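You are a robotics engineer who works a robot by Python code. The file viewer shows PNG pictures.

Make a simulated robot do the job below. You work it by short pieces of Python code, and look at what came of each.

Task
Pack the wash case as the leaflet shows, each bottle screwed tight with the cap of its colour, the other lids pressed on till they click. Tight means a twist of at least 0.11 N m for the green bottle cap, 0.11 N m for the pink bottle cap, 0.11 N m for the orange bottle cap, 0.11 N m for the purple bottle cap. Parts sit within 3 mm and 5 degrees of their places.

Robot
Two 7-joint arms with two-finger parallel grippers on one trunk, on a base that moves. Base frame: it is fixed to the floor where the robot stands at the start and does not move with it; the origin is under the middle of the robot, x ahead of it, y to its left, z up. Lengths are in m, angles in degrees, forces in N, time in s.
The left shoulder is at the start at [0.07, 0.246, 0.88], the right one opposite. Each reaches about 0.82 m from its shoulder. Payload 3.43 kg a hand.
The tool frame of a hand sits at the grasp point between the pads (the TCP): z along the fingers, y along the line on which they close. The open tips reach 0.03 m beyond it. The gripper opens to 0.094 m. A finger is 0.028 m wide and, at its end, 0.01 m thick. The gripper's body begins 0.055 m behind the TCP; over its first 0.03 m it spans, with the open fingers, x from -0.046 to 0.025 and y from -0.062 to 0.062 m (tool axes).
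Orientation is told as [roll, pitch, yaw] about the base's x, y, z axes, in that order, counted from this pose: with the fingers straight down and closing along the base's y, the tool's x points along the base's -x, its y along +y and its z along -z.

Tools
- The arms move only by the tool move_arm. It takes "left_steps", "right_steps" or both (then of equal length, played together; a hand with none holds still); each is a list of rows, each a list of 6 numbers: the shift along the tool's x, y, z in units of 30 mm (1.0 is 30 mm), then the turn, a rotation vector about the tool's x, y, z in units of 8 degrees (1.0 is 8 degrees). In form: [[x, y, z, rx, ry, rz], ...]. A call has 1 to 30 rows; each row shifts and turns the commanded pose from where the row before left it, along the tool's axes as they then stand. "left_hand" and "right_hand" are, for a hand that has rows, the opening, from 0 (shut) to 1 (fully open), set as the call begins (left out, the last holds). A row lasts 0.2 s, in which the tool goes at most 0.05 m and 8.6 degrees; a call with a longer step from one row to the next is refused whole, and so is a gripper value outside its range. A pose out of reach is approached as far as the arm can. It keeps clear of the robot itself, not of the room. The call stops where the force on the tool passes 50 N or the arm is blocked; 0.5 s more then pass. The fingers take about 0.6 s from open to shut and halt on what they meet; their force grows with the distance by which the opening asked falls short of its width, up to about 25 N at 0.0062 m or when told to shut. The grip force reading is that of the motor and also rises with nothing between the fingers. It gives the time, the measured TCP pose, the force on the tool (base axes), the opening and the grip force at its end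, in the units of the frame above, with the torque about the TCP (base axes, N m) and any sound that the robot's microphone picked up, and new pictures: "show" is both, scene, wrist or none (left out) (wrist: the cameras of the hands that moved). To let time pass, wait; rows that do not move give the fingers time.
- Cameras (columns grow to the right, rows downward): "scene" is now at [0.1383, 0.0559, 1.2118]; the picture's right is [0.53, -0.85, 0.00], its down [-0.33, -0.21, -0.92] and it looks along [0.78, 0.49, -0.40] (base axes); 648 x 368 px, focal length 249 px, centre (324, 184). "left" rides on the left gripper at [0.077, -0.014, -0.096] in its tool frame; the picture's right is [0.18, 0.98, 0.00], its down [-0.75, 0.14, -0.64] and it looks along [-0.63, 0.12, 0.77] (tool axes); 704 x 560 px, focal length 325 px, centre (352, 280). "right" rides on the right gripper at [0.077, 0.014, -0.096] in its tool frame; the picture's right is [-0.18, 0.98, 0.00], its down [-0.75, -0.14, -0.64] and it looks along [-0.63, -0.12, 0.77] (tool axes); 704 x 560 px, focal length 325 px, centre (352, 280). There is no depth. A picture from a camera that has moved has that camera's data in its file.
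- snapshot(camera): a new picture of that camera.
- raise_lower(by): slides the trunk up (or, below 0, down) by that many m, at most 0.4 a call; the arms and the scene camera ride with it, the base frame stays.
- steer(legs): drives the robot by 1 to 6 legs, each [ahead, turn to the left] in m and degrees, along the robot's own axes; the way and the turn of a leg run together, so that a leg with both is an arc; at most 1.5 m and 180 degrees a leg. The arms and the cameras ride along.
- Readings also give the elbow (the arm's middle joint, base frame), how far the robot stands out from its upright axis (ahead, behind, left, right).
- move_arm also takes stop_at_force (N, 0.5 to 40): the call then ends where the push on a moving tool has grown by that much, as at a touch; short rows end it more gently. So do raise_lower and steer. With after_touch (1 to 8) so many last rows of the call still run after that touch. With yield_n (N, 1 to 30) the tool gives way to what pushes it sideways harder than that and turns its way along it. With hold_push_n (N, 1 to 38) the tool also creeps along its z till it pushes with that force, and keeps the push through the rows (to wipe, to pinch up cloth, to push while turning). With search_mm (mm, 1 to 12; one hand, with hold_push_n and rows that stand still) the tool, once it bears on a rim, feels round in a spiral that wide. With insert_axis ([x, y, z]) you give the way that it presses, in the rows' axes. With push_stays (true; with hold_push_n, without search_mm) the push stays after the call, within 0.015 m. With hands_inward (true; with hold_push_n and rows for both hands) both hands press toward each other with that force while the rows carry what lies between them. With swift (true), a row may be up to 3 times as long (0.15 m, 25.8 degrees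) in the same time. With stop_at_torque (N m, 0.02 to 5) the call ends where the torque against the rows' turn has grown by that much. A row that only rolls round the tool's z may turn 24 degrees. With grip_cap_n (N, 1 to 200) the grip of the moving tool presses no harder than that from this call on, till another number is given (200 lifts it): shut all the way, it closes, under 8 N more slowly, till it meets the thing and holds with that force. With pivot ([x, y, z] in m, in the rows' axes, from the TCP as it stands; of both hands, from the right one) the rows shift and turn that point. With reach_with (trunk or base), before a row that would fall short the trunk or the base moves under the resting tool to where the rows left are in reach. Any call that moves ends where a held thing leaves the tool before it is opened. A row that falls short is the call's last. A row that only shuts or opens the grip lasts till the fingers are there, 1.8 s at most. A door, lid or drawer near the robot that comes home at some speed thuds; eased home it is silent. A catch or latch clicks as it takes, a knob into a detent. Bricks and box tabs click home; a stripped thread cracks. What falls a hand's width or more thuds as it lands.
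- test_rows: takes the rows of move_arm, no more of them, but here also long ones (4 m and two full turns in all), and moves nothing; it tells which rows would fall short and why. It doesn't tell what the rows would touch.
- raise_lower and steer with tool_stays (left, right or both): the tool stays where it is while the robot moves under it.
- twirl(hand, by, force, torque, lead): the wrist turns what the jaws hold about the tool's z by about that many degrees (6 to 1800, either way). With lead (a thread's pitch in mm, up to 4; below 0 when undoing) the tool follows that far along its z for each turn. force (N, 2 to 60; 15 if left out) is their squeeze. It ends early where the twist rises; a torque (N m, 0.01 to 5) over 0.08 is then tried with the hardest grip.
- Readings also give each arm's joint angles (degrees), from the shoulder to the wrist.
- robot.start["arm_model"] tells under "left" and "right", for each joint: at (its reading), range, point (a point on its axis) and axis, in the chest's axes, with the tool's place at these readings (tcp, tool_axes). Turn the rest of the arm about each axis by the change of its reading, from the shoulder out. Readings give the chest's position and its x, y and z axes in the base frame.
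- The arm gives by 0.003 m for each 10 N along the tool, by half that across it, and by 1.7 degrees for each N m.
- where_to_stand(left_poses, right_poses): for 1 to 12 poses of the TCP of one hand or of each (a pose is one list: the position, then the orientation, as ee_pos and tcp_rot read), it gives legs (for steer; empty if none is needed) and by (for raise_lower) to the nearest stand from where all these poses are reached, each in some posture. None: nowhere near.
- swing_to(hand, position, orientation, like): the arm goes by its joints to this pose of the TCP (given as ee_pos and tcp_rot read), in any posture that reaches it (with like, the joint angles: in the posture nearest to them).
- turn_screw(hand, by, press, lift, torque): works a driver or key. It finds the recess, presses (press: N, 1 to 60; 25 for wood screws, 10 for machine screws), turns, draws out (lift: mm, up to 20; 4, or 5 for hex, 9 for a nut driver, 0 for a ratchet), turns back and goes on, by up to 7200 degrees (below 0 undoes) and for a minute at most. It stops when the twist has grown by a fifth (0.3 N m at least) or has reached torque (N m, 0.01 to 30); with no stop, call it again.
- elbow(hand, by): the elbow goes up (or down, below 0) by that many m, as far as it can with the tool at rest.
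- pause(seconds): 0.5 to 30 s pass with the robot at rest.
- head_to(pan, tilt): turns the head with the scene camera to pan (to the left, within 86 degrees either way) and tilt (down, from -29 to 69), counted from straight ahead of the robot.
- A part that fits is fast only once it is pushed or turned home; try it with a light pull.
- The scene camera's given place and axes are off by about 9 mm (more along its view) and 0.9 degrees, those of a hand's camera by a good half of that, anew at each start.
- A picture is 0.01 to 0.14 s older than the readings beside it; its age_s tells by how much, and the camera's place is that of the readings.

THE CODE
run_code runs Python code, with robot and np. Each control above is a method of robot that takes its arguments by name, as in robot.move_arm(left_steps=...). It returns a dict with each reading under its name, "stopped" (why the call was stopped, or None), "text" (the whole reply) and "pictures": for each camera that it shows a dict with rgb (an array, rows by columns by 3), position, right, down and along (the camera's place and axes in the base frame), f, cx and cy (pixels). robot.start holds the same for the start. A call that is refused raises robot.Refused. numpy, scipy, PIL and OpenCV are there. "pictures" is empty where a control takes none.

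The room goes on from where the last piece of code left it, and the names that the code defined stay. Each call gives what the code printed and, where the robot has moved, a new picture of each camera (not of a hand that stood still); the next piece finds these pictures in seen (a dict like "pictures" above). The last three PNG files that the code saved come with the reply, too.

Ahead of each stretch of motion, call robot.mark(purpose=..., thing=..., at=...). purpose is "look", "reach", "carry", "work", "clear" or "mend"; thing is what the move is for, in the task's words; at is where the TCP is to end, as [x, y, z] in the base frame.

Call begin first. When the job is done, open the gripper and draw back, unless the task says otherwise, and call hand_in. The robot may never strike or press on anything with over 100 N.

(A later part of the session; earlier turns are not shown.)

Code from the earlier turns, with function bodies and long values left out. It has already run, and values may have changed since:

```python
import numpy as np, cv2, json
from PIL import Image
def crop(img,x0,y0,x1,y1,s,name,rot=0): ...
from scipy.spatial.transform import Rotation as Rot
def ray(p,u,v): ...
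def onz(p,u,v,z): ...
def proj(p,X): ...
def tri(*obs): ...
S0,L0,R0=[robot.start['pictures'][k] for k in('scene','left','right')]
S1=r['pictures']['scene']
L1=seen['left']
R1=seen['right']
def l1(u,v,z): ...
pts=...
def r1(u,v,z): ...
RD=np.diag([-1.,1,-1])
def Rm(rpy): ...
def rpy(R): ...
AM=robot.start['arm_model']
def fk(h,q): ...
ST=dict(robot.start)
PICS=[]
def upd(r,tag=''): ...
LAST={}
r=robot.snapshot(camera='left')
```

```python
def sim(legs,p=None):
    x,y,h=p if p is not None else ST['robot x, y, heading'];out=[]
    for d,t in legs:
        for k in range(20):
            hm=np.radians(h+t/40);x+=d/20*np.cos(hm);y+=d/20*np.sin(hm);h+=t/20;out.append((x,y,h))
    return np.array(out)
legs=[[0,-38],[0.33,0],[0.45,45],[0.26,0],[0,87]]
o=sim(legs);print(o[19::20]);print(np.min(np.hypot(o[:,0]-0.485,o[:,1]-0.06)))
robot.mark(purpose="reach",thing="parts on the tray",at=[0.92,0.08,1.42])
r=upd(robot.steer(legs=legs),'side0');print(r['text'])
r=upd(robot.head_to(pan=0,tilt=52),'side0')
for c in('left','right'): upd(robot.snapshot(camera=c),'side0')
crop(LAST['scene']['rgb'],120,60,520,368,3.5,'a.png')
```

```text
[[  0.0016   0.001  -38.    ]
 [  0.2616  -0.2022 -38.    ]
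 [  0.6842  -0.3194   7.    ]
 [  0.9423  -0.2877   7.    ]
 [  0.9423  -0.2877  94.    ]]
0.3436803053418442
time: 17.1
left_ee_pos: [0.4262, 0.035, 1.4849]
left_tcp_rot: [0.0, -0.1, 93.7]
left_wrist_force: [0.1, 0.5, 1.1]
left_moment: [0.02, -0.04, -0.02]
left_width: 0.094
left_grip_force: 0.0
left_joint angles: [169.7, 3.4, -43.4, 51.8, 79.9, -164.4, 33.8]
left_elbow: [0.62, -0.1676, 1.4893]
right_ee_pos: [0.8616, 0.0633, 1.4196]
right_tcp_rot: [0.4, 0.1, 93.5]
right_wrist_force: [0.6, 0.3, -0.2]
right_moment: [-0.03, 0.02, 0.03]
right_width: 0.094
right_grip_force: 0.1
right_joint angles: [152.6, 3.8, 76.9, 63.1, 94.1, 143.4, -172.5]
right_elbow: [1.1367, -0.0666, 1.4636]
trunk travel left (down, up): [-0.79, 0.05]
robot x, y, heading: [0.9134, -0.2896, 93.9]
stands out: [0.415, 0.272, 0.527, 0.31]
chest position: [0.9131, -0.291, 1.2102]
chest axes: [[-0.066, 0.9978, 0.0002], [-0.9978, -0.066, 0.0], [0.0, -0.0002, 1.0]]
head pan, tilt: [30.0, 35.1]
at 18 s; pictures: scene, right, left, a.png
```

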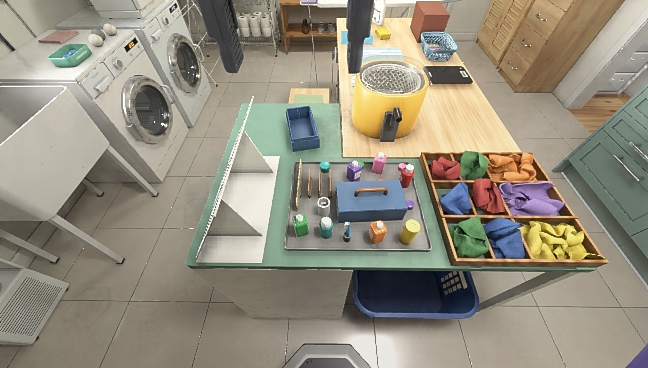

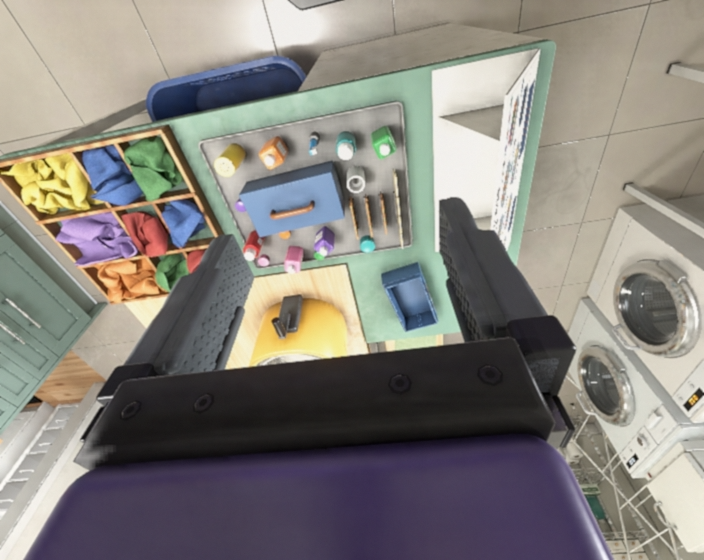

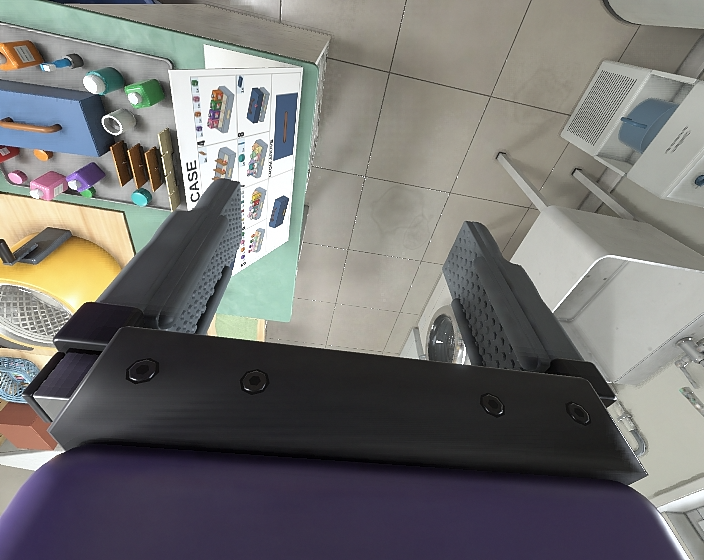

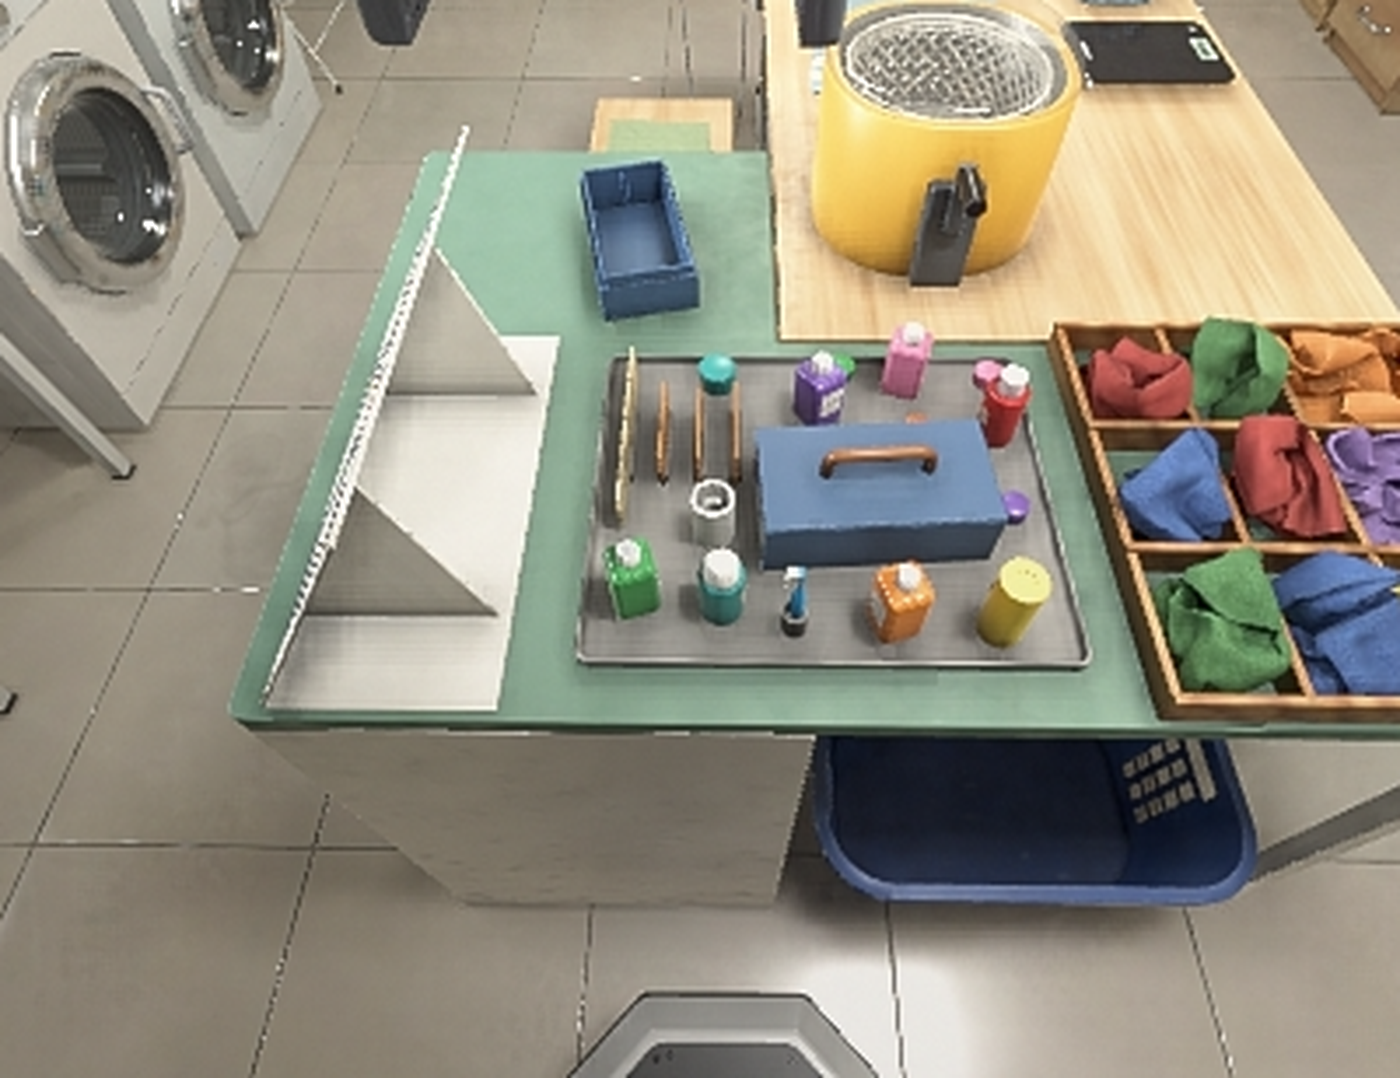

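```python
S2,L2,R2=LAST['scene'],LAST['left'],LAST['right']
crop(L2['rgb'],0,20,200,220,6.5,'a.png',180)
crop(R2['rgb'],190,90,450,340,5.5,'b.png',180)
crop(S2['rgb'],275,100,440,260,8,'c.png')
print(onz(S2,120+780/3.5,60+905/3.5,0),onz(S2,120+465/3.5,60+905/3.5,0),onz(S2,120+1000/3.5,60+900/3.5,0.36),onz(S2,120+725/3.5,60+993/3.5,0.275),onz(S2,120+725/3.5,60+718/3.5,0.795))
```

```text
[ 0.9886  0.1022 -0.    ] [0.508  0.0698 0.    ] [1.2239 0.0621 0.36  ] [ 0.9103 -0.0428  0.275 ] [0.8967 0.0965 0.795 ]
at 18 s; pictures: a.png, b.png, c.png
```

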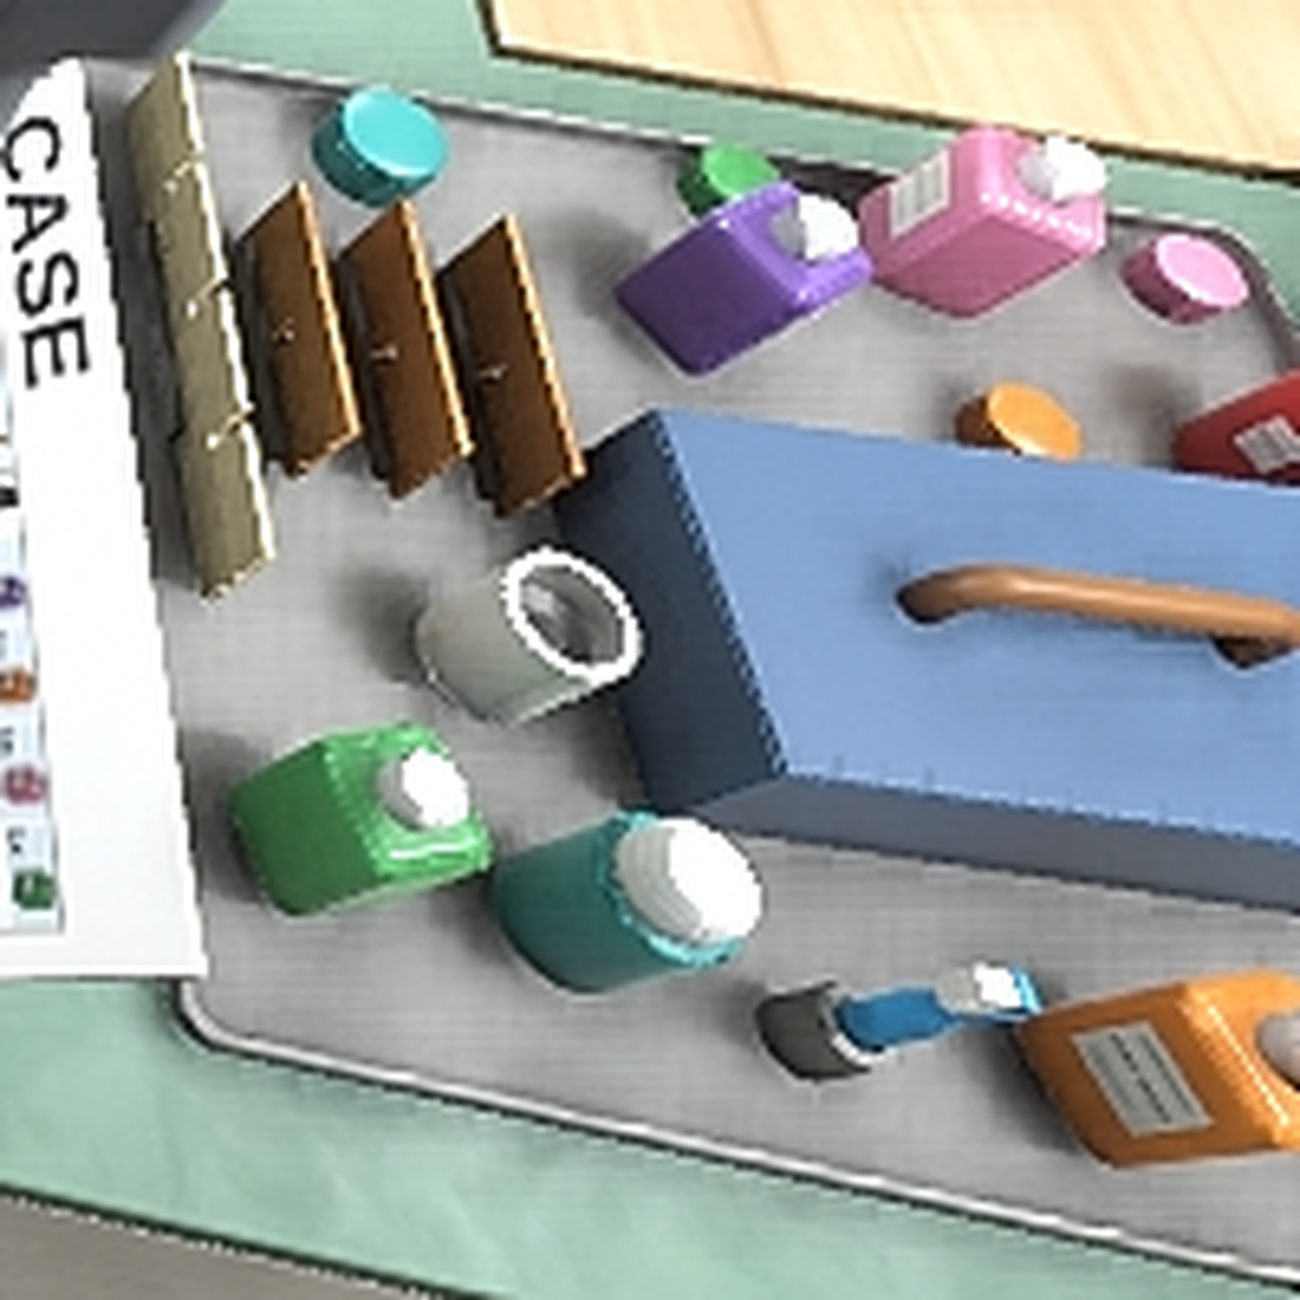

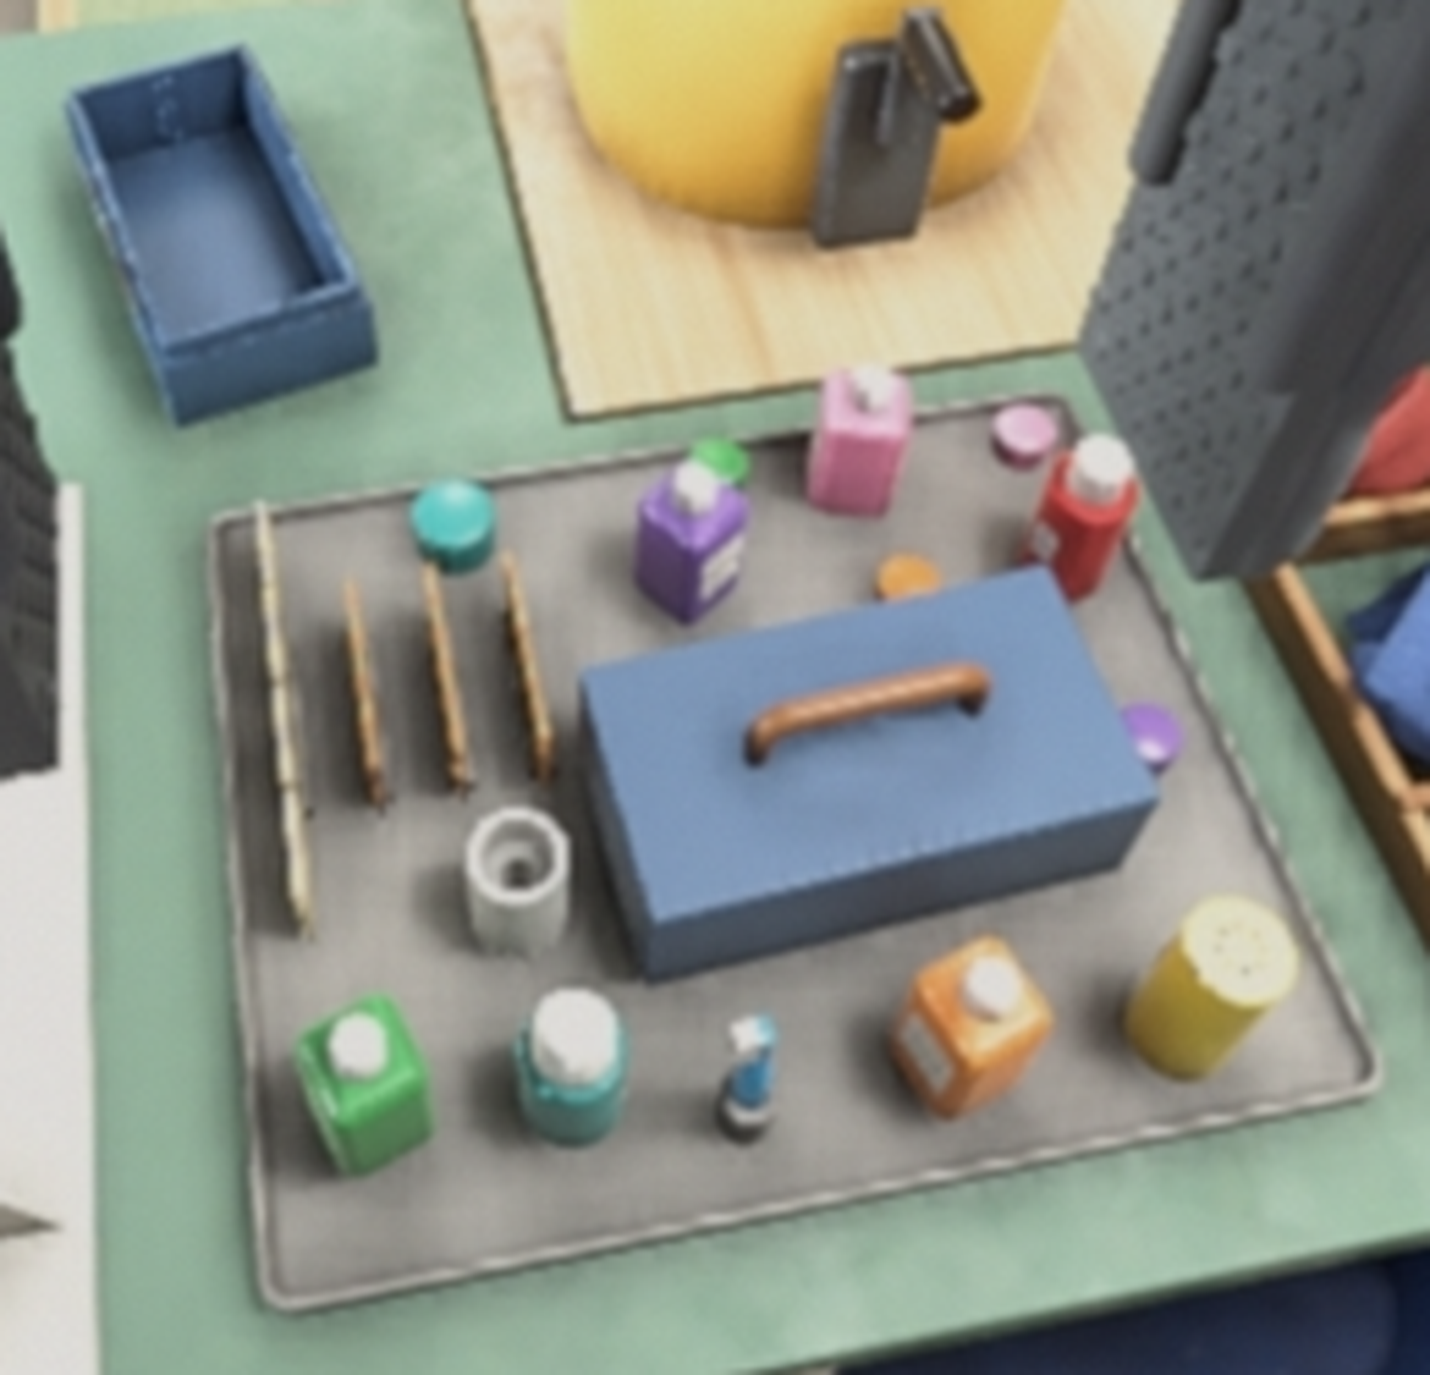

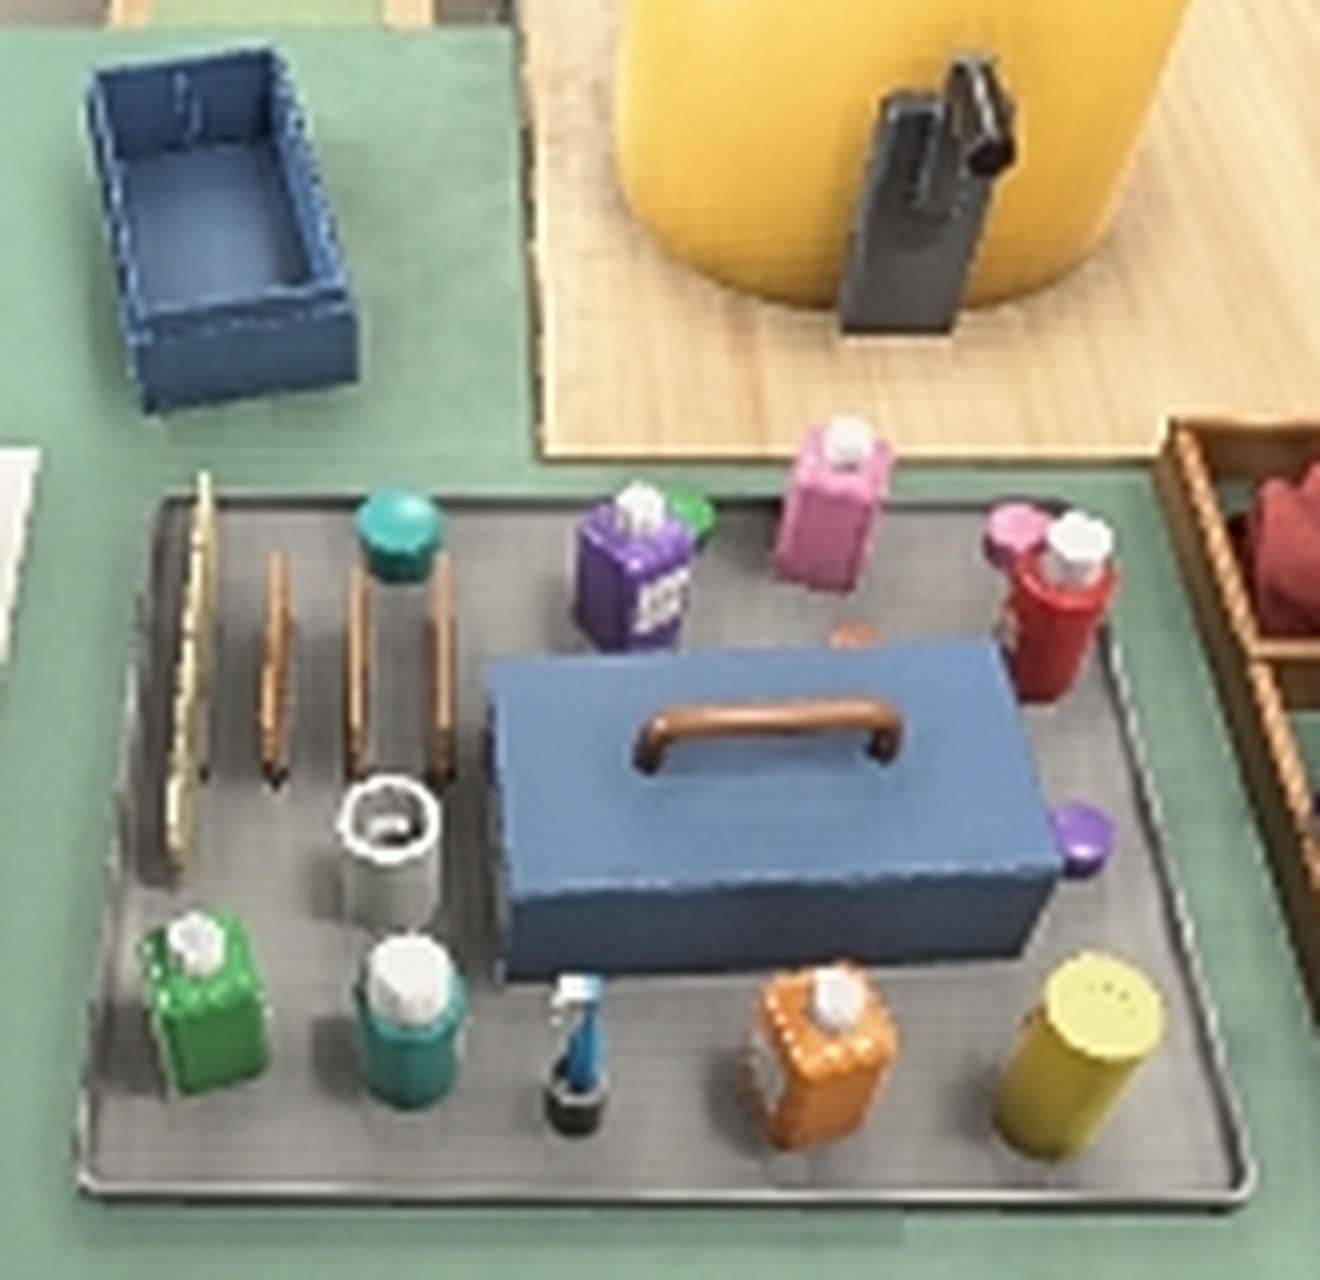

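```python
from scipy.spatial.transform import Slerp
from scipy.ndimage import gaussian_filter1d
def pose(h): return np.array(ST[h+'_ee_pos']),Rm(ST[h+'_tcp_rot'])
def dense(h,wps,blend=0.03,start=None,dp=0.04,da=7.5):
    p,R=start if start is not None else pose(h);P=[p];Rs=[R]
    for w in wps:
        P.append(np.array(w[0],float));r=w[1] if len(w)>1 else None
        Rs.append(Rs[-1] if r is None else (Rm(r) if np.ndim(r)==1 else np.array(r)))
    seg=[max(np.linalg.norm(P[i+1]-P[i])/dp,np.degrees(Rot.from_matrix(Rs[i].T@Rs[i+1]).magnitude())/da,1e-4) for i in range(len(P)-1)]
    s=np.r_[0,np.cumsum(seg)];u=np.linspace(0,s[-1],801)
    X=np.stack([np.interp(u,s,np.array(P)[:,k]) for k in range(3)],1)
    if len(P)>2 and blend>0:
        sig=min(blend/dp/2/(s[-1]/800),130);n=min(int(4*sig)+1,800)
        Xe=np.vstack([2*X[0]-X[n:0:-1],X,2*X[-1]-X[-2:-n-2:-1]]);X=gaussian_filter1d(Xe,sig,axis=0)[n:n+801]
    return X,Slerp(s,Rot.from_matrix(Rs)),s[-1],(p,R)
def ease(n):
    v=np.minimum(1,np.minimum(np.arange(1,n+1),np.arange(n,0,-1))/2.5);return np.cumsum(v)/v.sum(),v.sum()
def nrows(L):
    n=1
    while ease(n)[1]<L: n+=1
    return n
def torows(D,n):
    X,sl,L,(p,R)=D;rows=[]
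    for f in ease(n)[0]:
        f=min(f,1);q=np.array([np.interp(f*800,np.arange(801),X[:,k]) for k in range(3)]);Q=sl(f*L).as_matrix()
        rows.append(list(np.r_[R.T@(q-p)/0.03,np.degrees(Rot.from_matrix(R.T@Q).as_rotvec())/8].astype(float)));p,R=q,Q
    return rows
def mkrows(left=None,right=None,n=None,**k):
    D={h:dense(h,w,**k) for h,w in(('left',left),('right',right)) if w}
    n=n or max(nrows(d[2]) for d in D.values())
    return {h+'_steps':torows(d,n) for h,d in D.items()}
def brief(r,hs=('left','right')):
    print('t',r.get('time'),'stopped:',r.get('stopped'),'base',r.get('robot x, y, heading'),'chest z',r['chest position'][2])
    for h in hs: print(' ',h,r[h+'_ee_pos'],r[h+'_tcp_rot'],'F',r[h+'_wrist_force'],'M',r[h+'_moment'],'w',r[h+'_width'],'g',r[h+'_grip_force'],'elb',r[h+'_elbow'],'q',r[h+'_joint angles'])
    known=set(robot.start.keys())
    ex={k:v for k,v in r.items() if k not in known}
    if ex: print('  extra',ex)
def go(left=None,right=None,lw=None,rw=None,n=None,tag='',show='both',pk={},**kw):
    rows=mkrows(left,right,n,**pk)
    if lw is not None: kw['left_hand']=min(1,lw/0.094)
    if rw is not None: kw['right_hand']=min(1,rw/0.094)
    r=upd(robot.move_arm(show=show,**rows,**kw),tag);brief(r,[k[:-6] for k in rows]);return r
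def test(left=None,right=None,**k):
    r=robot.test_rows(**mkrows(left,right,**k));print(r['text']);return r
def l2(u,v): return (L2,200-u/6.5,220-v/6.5)
def r2(u,v): return (R2,450-u/5.5,340-v/5.5)
def s2(u,v): return (S2,275+u/8,100+v/8)
for n,o in dict(longfar=(l2(183,55),r2(260,503),s2(205,472)),longnear=(l2(268,555),r2(301,915),s2(175,850)),longnearB=(l2(212,598),r2(307,937),s2(180,880)),
  s1far=(l2(300,185),r2(350,575),s2(277,552)),s1near=(l2(355,432),r2(372,765),s2(268,735)),s2far=(l2(404,200),r2(429,565),s2(358,565)),s2near=(l2(465,452),r2(458,762),s2(355,740)),
  s3far=(l2(508,218),r2(506,553),s2(443,555)),s3near=(l2(578,472),r2(544,742),s2(442,735))).items(): print(n,tri(*o))
r=test(right=[([0.88,0.33,1.0],[0,0,94])]);print(r)
```

```text
longfar (array([0.7794, 0.4476, 0.8551]), [array([0. , 0.8]), array([-0.9, -0.9]), array([-0.5, -0.2])])
longnear (array([0.7906, 0.2623, 0.8441]), [array([ 1.2, -1.3]), array([-1.8, -0.7]), array([-0.5, -1.6])])
longnearB (array([0.7887, 0.2637, 0.8116]), [array([0.1, 1.8]), array([-1.4, -1.9]), array([-0.7, -0.2])])
s1far (array([0.8164, 0.4043, 0.8538]), [array([-0. ,  1.2]), array([-0.8, -1.5]), array([-0.4, -0.2])])
s1near (array([0.8217, 0.3134, 0.8515]), [array([0.8, 0.8]), array([-1.7, -2.3]), array([-0.5, -1.3])])
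s2far (array([0.8515, 0.4058, 0.8514]), [array([0.7, 0.2]), array([-1.1, -1.7]), array([-0.2, -1.2])])
s2near (array([0.8564, 0.3134, 0.8509]), [array([ 1. , -0.2]), array([-1.7, -1.2]), array([-0.6, -1.2])])
s3far (array([0.8861, 0.4073, 0.8547]), [array([0.3, 0.7]), array([-1.4, -1. ]), array([-0.7, -0.4])])
s3near (array([0.8913, 0.3161, 0.8527]), [array([0.8, 0.3]), array([-1.6, -1.4]), array([-0.5, -1. ])])
every row is in reach
{'stopped': None, 'text': 'every row is in reach', 'every row is in reach': '', 'pictures': {}}
at 18 s; pictures: scene
```

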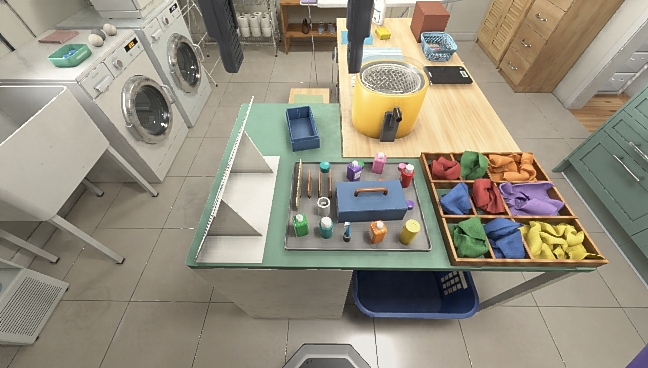

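```python
print('basket',[onz(S2,120+u/3.5,60+v/3.5,0.36) for u,v in[(820,830),(850,880),(900,897),(1000,900)]])
legs=[[0,-48],[0.10,0],[0,48]];print(sim(legs)[-1])
robot.mark(purpose="reach",thing="long divider",at=[0.80,0.27,1.16])
r=upd(robot.steer(legs=legs),'side1');brief(r)
for c in('left','right'): upd(robot.snapshot(camera=c),'side1')
Lw=[([0.78,0.24,1.22],[0,0,93.5])];Rw=[([1.08,0.22,1.15],[0,0,93.5])]
test(Lw,Rw)
r=go(Lw,Rw,lw=0.035,rw=0.035,tag='hover1')
```

```text
basket [array([1.0154, 0.1246, 0.36  ]), array([1.0503, 0.0716, 0.36  ]), array([1.1079, 0.0574, 0.36  ]), array([1.2239, 0.0621, 0.36  ])]
[ 0.983  -0.2177 93.9   ]
t 24.1 stopped: None base [0.9873, -0.2193, 92.5] chest z 1.2091
  left [0.5051, 0.1166, 1.484] [0.1, 0.0, 92.8] F [-0.3, 0.7, -0.7] M [-0.01, 0.02, -0.01] w 0.094 g 0.0 elb [0.6949, -0.0916, 1.4886] q [169.9, 3.7, -42.8, 51.7, 79.6, -164.5, 34.4]
  right [0.9393, 0.1377, 1.419] [0.5, 0.1, 92.5] F [0.0, 0.7, -0.4] M [0.01, 0.01, -0.01] w 0.094 g 0.0 elb [1.2152, 0.0027, 1.465] q [152.7, 3.9, 76.8, 63.2, 94.3, 143.3, -172.4]
left hand would fall short: row 5, 6, 7, 8, 9, 10, 11, 12 (row 5: the arm would meet the robot's body; short by 0.02 m and 0.0 degrees; another posture of the arm reaches the last pose; with reach_with the robot looks for a place from which the rows are in reach)
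t 26.4 stopped: None base [0.9873, -0.2193, 92.5] chest z 1.2089
  left [0.6022, 0.1605, 1.3892] [-0.3, -0.1, 92.7] F [-0.6, 0.2, 0.0] M [0.02, -0.02, 0.0] w 0.035 g 0.1 elb [0.8127, -0.0838, 1.4794] q [169.3, -19.8, -45.5, 83.3, 68.1, -128.3, 6.0]
  right [0.9954, 0.1706, 1.3098] [0.4, -0.1, 93.0] F [-0.8, -0.6, -0.1] M [0.05, 0.02, 0.01] w 0.0352 g 0.1 elb [1.2992, 0.044, 1.4248] q [141.4, 21.8, 79.5, 90.7, 95.0, 122.9, -154.3]
  extra {'left hand out of reach, approached as far as the arm can': "row 5 (row 5: the arm would meet the robot's body; short by 0.019 m and 0.0 degrees)", "left joints allow a turn about the tool's z of": [180.0, 0.0], "right joints allow a turn about the tool's z of": [340.0, -10.0]}
at 26 s; pictures: scene, right, left
```

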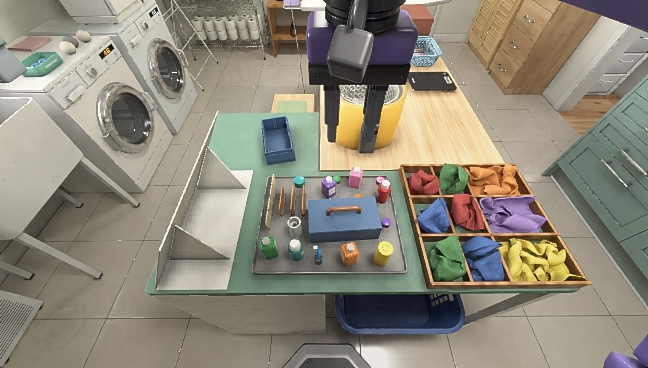

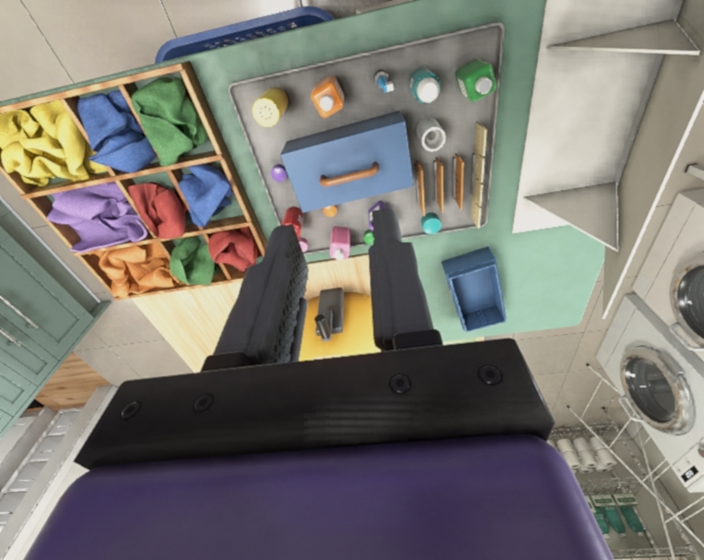

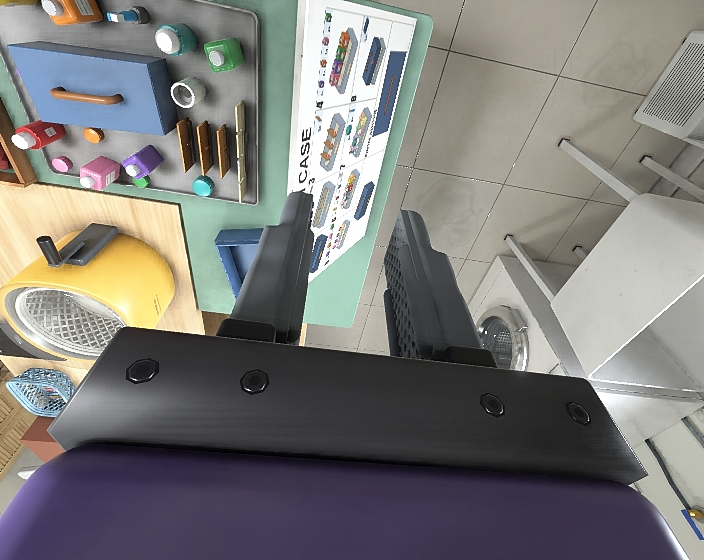

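```python
from scipy.optimize import least_squares
def chest(base=None,z=None):
    if base is None: return np.array(ST['chest position']),np.array(ST['chest axes']).T
    return np.array([base[0],base[1],z if z else ST['chest position'][2]]),Rot.from_euler('z',base[2],degrees=True).as_matrix()
def swivel(h,pts):
    s,e,w=pts[1],pts[3],pts[5];a=(w-s)/np.linalg.norm(w-s);up=np.array([0,0,1.])-a*a[2];up/=np.linalg.norm(up)
    out=np.cross(up,a)*(1 if h=='left' else -1);return np.degrees(np.arctan2((e-s)@out,(e-s)@up))
def ik(h,p,R,sw,q0,base=None,z=None):
    c,C=chest(base,z);pl=C.T@(np.array(p)-c);Rl=C.T@(Rm(R) if np.ndim(R)==1 else R)
    def f(q):
        t,Q,pts=fk(h,q);return np.r_[(t-pl)*100,Rot.from_matrix(Q.T@Rl).as_rotvec()*20,((swivel(h,pts)-sw+180)%360-180)/20]
    rg=np.array(AM[h]['range']);s=least_squares(f,np.clip(q0,rg[:,0]+.1,rg[:,1]-.1),bounds=(rg[:,0],rg[:,1]),max_nfev=60)
    pts=fk(h,s.x)[2]@C.T+c
    return s.x,np.linalg.norm(s.fun),pts
for h in('left','right'):
    t,Q,pts=fk(h,ST[h+'_joint angles']);c,C=chest();print(h,C@t+c,ST[h+'_ee_pos'],swivel(h,pts))
for h,p in(('left',[0.78,0.24,1.22]),('left',[0.785,0.355,0.86]),('right',[0.889,0.36,0.86]),('right',[1.08,0.22,1.15])):
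    q=np.array(ST[h+'_joint angles']);print(h,p)
    for sw in(0,20,40,60,80,100,120):
        q,e,pts=ik(h,p,[0,0,93.5],sw,q);print('  ',sw,np.round(q),round(e,2),pts[3])
```

```text
left [0.6018 0.1598 1.3883] [0.6022, 0.1605, 1.3892] -32.32341475931794
right [0.9963 0.1708 1.3103] [0.9954, 0.1706, 1.3098] 56.772691776155256
left [0.78, 0.24, 1.22]
   0 [170.   1.  11.  99.  22. -85.  37.] 0.21 [ 0.7328 -0.0809  1.489 ]
   20 [167.  14.  21. 100.   7. -87.  50.] 0.0 [ 0.6711 -0.0702  1.4781]
   40 [158.  28.  36. 100.  -7. -96.  66.] 0.0 [ 0.6081 -0.0463  1.4443]
   60 [ 144.   40.   56.  100.  -16. -109.   83.] 0.0 [ 0.5627 -0.0153  1.3926]
   80 [ 124.   46.   82.  100.  -19. -127.  101.] 0.0 [0.5406 0.019  1.3291]
   100 [ 101.   44.  110.  100.  -11. -154.  126.] 0.0 [0.5443 0.0526 1.2617]
   120 [  96.   43.  116.  100.   -5. -164.  136.] 0.77 [0.548  0.0592 1.2453]
left [0.785, 0.355, 0.86]
   0 [112.  -8.   3.  72.  12. -46.  21.] 0.0 [0.7626 0.1191 1.2879]
   20 [109.   5.  19.  72. -16. -50.  38.] 0.0 [0.7086 0.1214 1.2787]
   40 [104.  16.  35.  72. -38. -58.  52.] 0.0 [0.6606 0.1179 1.2525]
   60 [ 94.  25.  54.  72. -55. -70.  61.] 0.0 [0.6244 0.1089 1.2124]
   80 [ 82.  30.  76.  72. -67. -83.  68.] 0.0 [0.6043 0.0956 1.1631]
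   100 [ 67.  30.  99.  72. -78. -97.  71.] 0.0 [0.6029 0.0796 1.1108]
   120 [  54.   26.  121.   72.  -88. -111.   73.] 0.0 [0.6201 0.0628 1.0616]
right [0.889, 0.36, 0.86]
   0 [  92.  -23.   26.   35.  132.   70. -161.] 1.49 [1.0905 0.1199 1.1927]
   20 [  90.  -23.   29.   32.  127.   73. -161.] 0.64 [1.0893 0.1184 1.1825]
   40 [  86.  -23.   37.   26.  115.   78. -163.] 0.0 [1.0877 0.1151 1.1651]
   60 [  82.  -19.   55.   26.   93.   82. -162.] 0.0 [1.0967 0.1179 1.1548]
   80 [  77.  -17.   73.   26.   71.   87. -162.] 0.0 [1.1025 0.1179 1.1421]
   100 [  72.  -17.   91.   26.   50.   93. -165.] 0.0 [1.1046 0.1149 1.1286]
   120 [  68.  -17.  109.   26.   28.   98. -168.] 0.0 [1.1025 0.1095 1.1159]
right [1.08, 0.22, 1.15]
   0 [ 167.    3.   24.  110.  151.   70. -172.] 0.44 [ 1.2276 -0.0444  1.4854]
   20 [ 162.   12.   30.  110.  138.   73. -164.] 0.0 [ 1.2688 -0.023   1.4743]
   40 [ 151.   26.   44.  110.  116.   82. -153.] 0.0 [1.3295 0.0166 1.4354]
   60 [ 135.   37.   62.  110.   94.   97. -148.] 0.0 [1.3705 0.0557 1.3758]
   80 [ 114.   41.   86.  110.   72.  116. -151.] 0.0 [1.387  0.0894 1.3026]
   100 [  91.   39.  110.  110.   44.  141. -163.] 0.0 [1.3769 0.1138 1.2247]
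   120 [  83.   36.  119.  110.   29.  154. -172.] 0.63 [1.3668 0.1196 1.1951]
at 26 s; pictures: none, as the robot has not moved
```

```python
def iks(h,p,R,sw,**k):
    out=[];rs=np.random.RandomState(0)
    for i in range(14):
        q0=np.r_[110,15,40,70,rs.uniform(-150,150,3)]
        q,e,pts=ik(h,p,R,sw,q0,**k)
        if e<0.05 and not any(np.abs(q-o[0]).max()<3 for o in out): out.append((q,pts))
    return out
for h,p in(('right',[1.08,0.22,1.15]),('right',[0.889,0.36,0.86]),('left',[0.78,0.24,1.22])):
  for sw in (40,70):
    for q,pts in iks(h,p,[0,0,93.5],sw): print(h,p,sw,np.round(q),pts[3])
```

```text
right [1.08, 0.22, 1.15] 40 [151.  26.  44. 110. -17. -82.  74.] [1.3295 0.0166 1.4354]
right [1.08, 0.22, 1.15] 40 [ 151.   26.   44.  110.  116.   82. -153.] [1.3295 0.0166 1.4354]
right [1.08, 0.22, 1.15] 70 [ 125.   40.   73.  110.  -29. -106.   99.] [1.3821 0.0734 1.3403]
right [1.08, 0.22, 1.15] 70 [ 125.   40.   73.  110.   83.  106. -149.] [1.382  0.0735 1.3403]
right [0.889, 0.36, 0.86] 40 [  86.  -23.   37.   26.  115.   78. -163.] [1.0877 0.1151 1.1651]
right [0.889, 0.36, 0.86] 40 [ 86. -23.  37.  26. -21. -78.  61.] [1.0879 0.1153 1.1653]
right [0.889, 0.36, 0.86] 70 [  80.  -18.   64.   26.   82.   85. -162.] [1.1001 0.1183 1.1486]
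right [0.889, 0.36, 0.86] 70 [ 80. -18.  64.  26. -49. -85.  67.] [1.1003 0.1184 1.1487]
left [0.78, 0.24, 1.22] 40 [158.  28.  36. 100.  -7. -96.  66.] [ 0.6081 -0.0463  1.4443]
left [0.78, 0.24, 1.22] 40 [ 158.   28.   36.  100.  115.   96. -172.] [ 0.6081 -0.0463  1.4443]
left [0.78, 0.24, 1.22] 70 [ 135.   44.   68.  100.  -18. -118.   92.] [0.5485 0.0017 1.3619]
left [0.78, 0.24, 1.22] 70 [ 135.   44.   68.  100.   83.  118. -168.] [0.5485 0.0017 1.3619]
at 26 s; pictures: none, as the robot has not moved
```

```python
def go(left=None,right=None,lw=None,rw=None,n=None,tag='',show='both',pk={},force=False,**kw):
    rows=mkrows(left,right,n,**pk)
    t=robot.test_rows(**rows)['text']
    if 'every row is in reach' not in t and not force: raise RuntimeError('NOT MOVED: '+t)
    if lw is not None: kw['left_hand']=min(1,lw/0.094)
    if rw is not None: kw['right_hand']=min(1,rw/0.094)
    r=upd(robot.move_arm(show=show,**rows,**kw),tag);brief(r,[k[:-6] for k in rows]);return r
def snap(tag='',cams=('left','right','scene')):
    for c in cams: upd(robot.snapshot(camera=c),tag)
robot.mark(purpose="reach",thing="long divider",at=[0.785,0.26,1.16])
r=upd(robot.swing_to(hand='left',position=[0.785,0.26,1.16],orientation=[0,0,93.5],like=[150,20,30,97,-7,-80,58]));brief(r,['left'])
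robot.mark(purpose="reach",thing="short divider",at=[1.06,0.27,1.10])
r=upd(robot.swing_to(hand='right',position=[1.06,0.27,1.10],orientation=[0,0,105],like=[140,20,44,100,-17,-80,62]));brief(r,['right'])
snap('hover2')
```

```text
t 29.7 stopped: None base [0.9873, -0.2193, 92.5] chest z 1.2085
  left [0.7847, 0.2598, 1.1596] [0.1, 0.0, 93.6] F [0.2, 0.0, 0.3] M [0.04, 0.0, -0.02] w 0.035 g 0.1 elb [0.6233, -0.0231, 1.4341] q [153.1, 24.8, 32.2, 100.7, -12.1, -84.0, 61.0]
t 34.5 stopped: None base [0.9873, -0.2193, 92.5] chest z 1.2081
  right [1.0611, 0.2706, 1.0996] [0.0, -0.1, 105.1] F [0.0, -0.4, 0.8] M [0.01, 0.02, 0.02] w 0.0352 g 0.1 elb [1.2899, 0.0568, 1.4168] q [142.1, 17.5, 40.5, 100.2, -19.2, -75.2, 56.4]
at 34 s; pictures: scene, right, left
```

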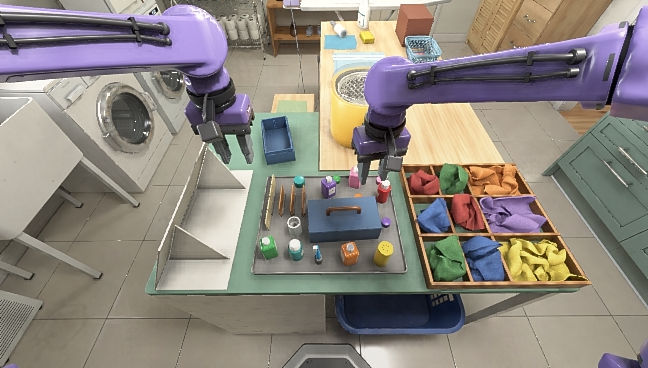

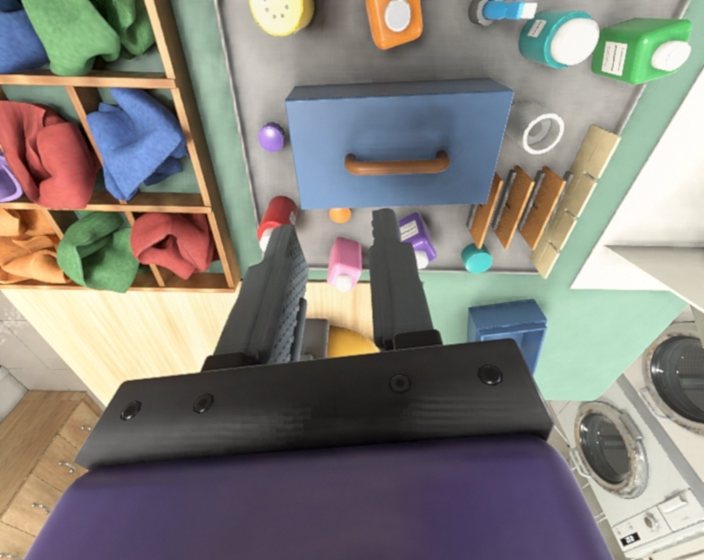

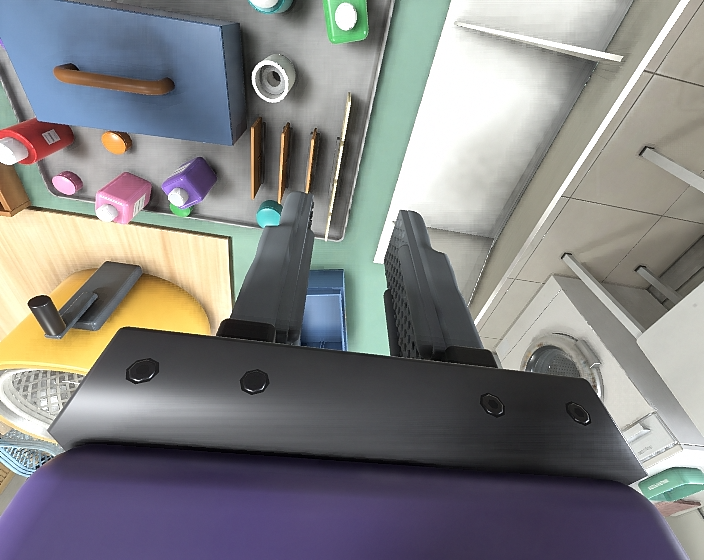

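```python
from PIL import ImageDraw
for p in PICS: print(p['id'],p['cam'],p['tag'],p['base'],p.get('tcp'),p.get('w'),p['age_s'])
def camT(p): return np.array([p['right'],p['down'],p['along']]).T,np.array(p['position'])
NOM={}
for h in('left','right'):
    A=[(p['R'].T@camT(p)[0],p['R'].T@(camT(p)[1]-p['tcp'])) for p in PICS if p['cam']==h]
    NOM[h]=(Rot.from_matrix([a[0] for a in A]).mean().as_matrix(),np.mean([a[1] for a in A],0));print(NOM[h],np.std([a[1] for a in A],0))
def view(p,box,s,name=None,lines=(),pts=(),rot=0,gamma=1,grid=0):
    x0,y0,x1,y1=box;img=p['rgb'] if isinstance(p,dict) else p
    if gamma!=1: img=(255*(img/255.)**gamma).astype(np.uint8)
    im=Image.fromarray(img).crop(box).resize((int((x1-x0)*s),int((y1-y0)*s)),Image.BICUBIC);d=ImageDraw.Draw(im)
    T=lambda q:((q[0]+.5-x0)*s,(q[1]+.5-y0)*s)
    for l in lines: d.line([T(q) for q in l],fill=(255,0,0),width=1)
    for q in pts: x,y=T(q);d.ellipse([x-2,y-2,x+2,y+2],fill=(255,255,0))
    if grid:
        for x in range((x0//grid+1)*grid,x1,grid): d.line([(T((x,0))[0],0),(T((x,0))[0],8)],fill=(255,255,0));d.text((T((x,0))[0]+2,8),str(x),fill=(255,255,0))
        for y in range((y0//grid+1)*grid,y1,grid): d.line([(0,T((0,y))[1]),(8,T((0,y))[1])],fill=(255,255,0));d.text((10,T((0,y))[1]-5),str(y),fill=(255,255,0))
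    if rot: im=im.rotate(rot,expand=True)
    if name: im.save(name)
    return im
def toolproj(h,X,cal=None):
    R,t=(cal or NOM)[h];c=(np.asarray(X,float)-t)@R
    return np.stack([351.5+325*c[...,0]/c[...,2],279.5+325*c[...,1]/c[...,2]],-1)
def fing(h,w,cal=None):
    L=[]
    for s in(-1,1):
        y=s*w/2;L.append(toolproj(h,[[.014,y,-.03],[.014,y,.03],[-.014,y,.03],[-.014,y,-.03]],cal));L.append(toolproj(h,[[.014,y,.03],[.014,y+s*.01,.03],[.014,y+s*.01,0]],cal))
    return L
view(LAST['left'],(210,170,510,380),5,'a.png',fing('left',0.035),gamma=.6,grid=20)
view(L0,(130,160,570,380),3.5,'b.png',fing('left',0.094),gamma=1,grid=20)
view(R0,(110,180,550,390),3.5,'c.png',fing('right',0.094),gamma=.7,grid=20)
```

```text
0 scene start [0.0016, 0.001, -0.0] None None 0.03
1 right start [0.0016, 0.001, -0.0] [0.3575 0.0302 1.0887] 0.094 0.05
2 left start [0.0016, 0.001, -0.0] [0.3567 0.4649 1.1526] 0.094 0.03
3 scene side0 [0.9134, -0.2896, 93.9] None None 0.025
4 scene side0 [0.9134, -0.2895, 93.9] None None 0.042
5 left side0 [0.9134, -0.2895, 93.9] [0.426  0.0353 1.4848] 0.094 0.042
6 right side0 [0.9134, -0.2895, 93.9] [0.8614 0.0637 1.4195] 0.094 0.029
7 scene side1 [0.9873, -0.2193, 92.5] None None 0.02
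8 left side1 [0.9873, -0.2193, 92.5] [0.5051 0.1166 1.484 ] 0.094 0.02
9 right side1 [0.9873, -0.2193, 92.5] [0.9393 0.1377 1.419 ] 0.094 0.04
10 scene hover1 [0.9873, -0.2193, 92.5] None None 0.041
11 right hover1 [0.9873, -0.2193, 92.5] [0.9954 0.1706 1.3098] 0.0352 0.028
12 left hover1 [0.9873, -0.2193, 92.5] [0.6022 0.1605 1.3892] 0.035 0.041
13 left hover2 [0.9873, -0.2193, 92.5] [0.785  0.2601 1.1595] 0.035 0.033
14 right hover2 [0.9873, -0.2193, 92.5] [1.0611 0.2706 1.0996] 0.0352 0.02
15 scene hover2 [0.9873, -0.2193, 92.5] None None 0.033
(array([[ 0.1838, -0.7532, -0.6316],
       [ 0.983 ,  0.1403,  0.1187],
       [-0.0008, -0.6427,  0.7661]]), array([ 0.0765, -0.0142, -0.096 ])) [0.001  0.001  0.0006]
(array([[-0.184 , -0.7533, -0.6314],
       [ 0.9829, -0.1412, -0.118 ],
       [-0.0002, -0.6423,  0.7664]]), array([ 0.077 ,  0.0147, -0.0971])) [0.0004 0.0012 0.0011]
at 34 s; pictures: a.png, b.png, c.png
```

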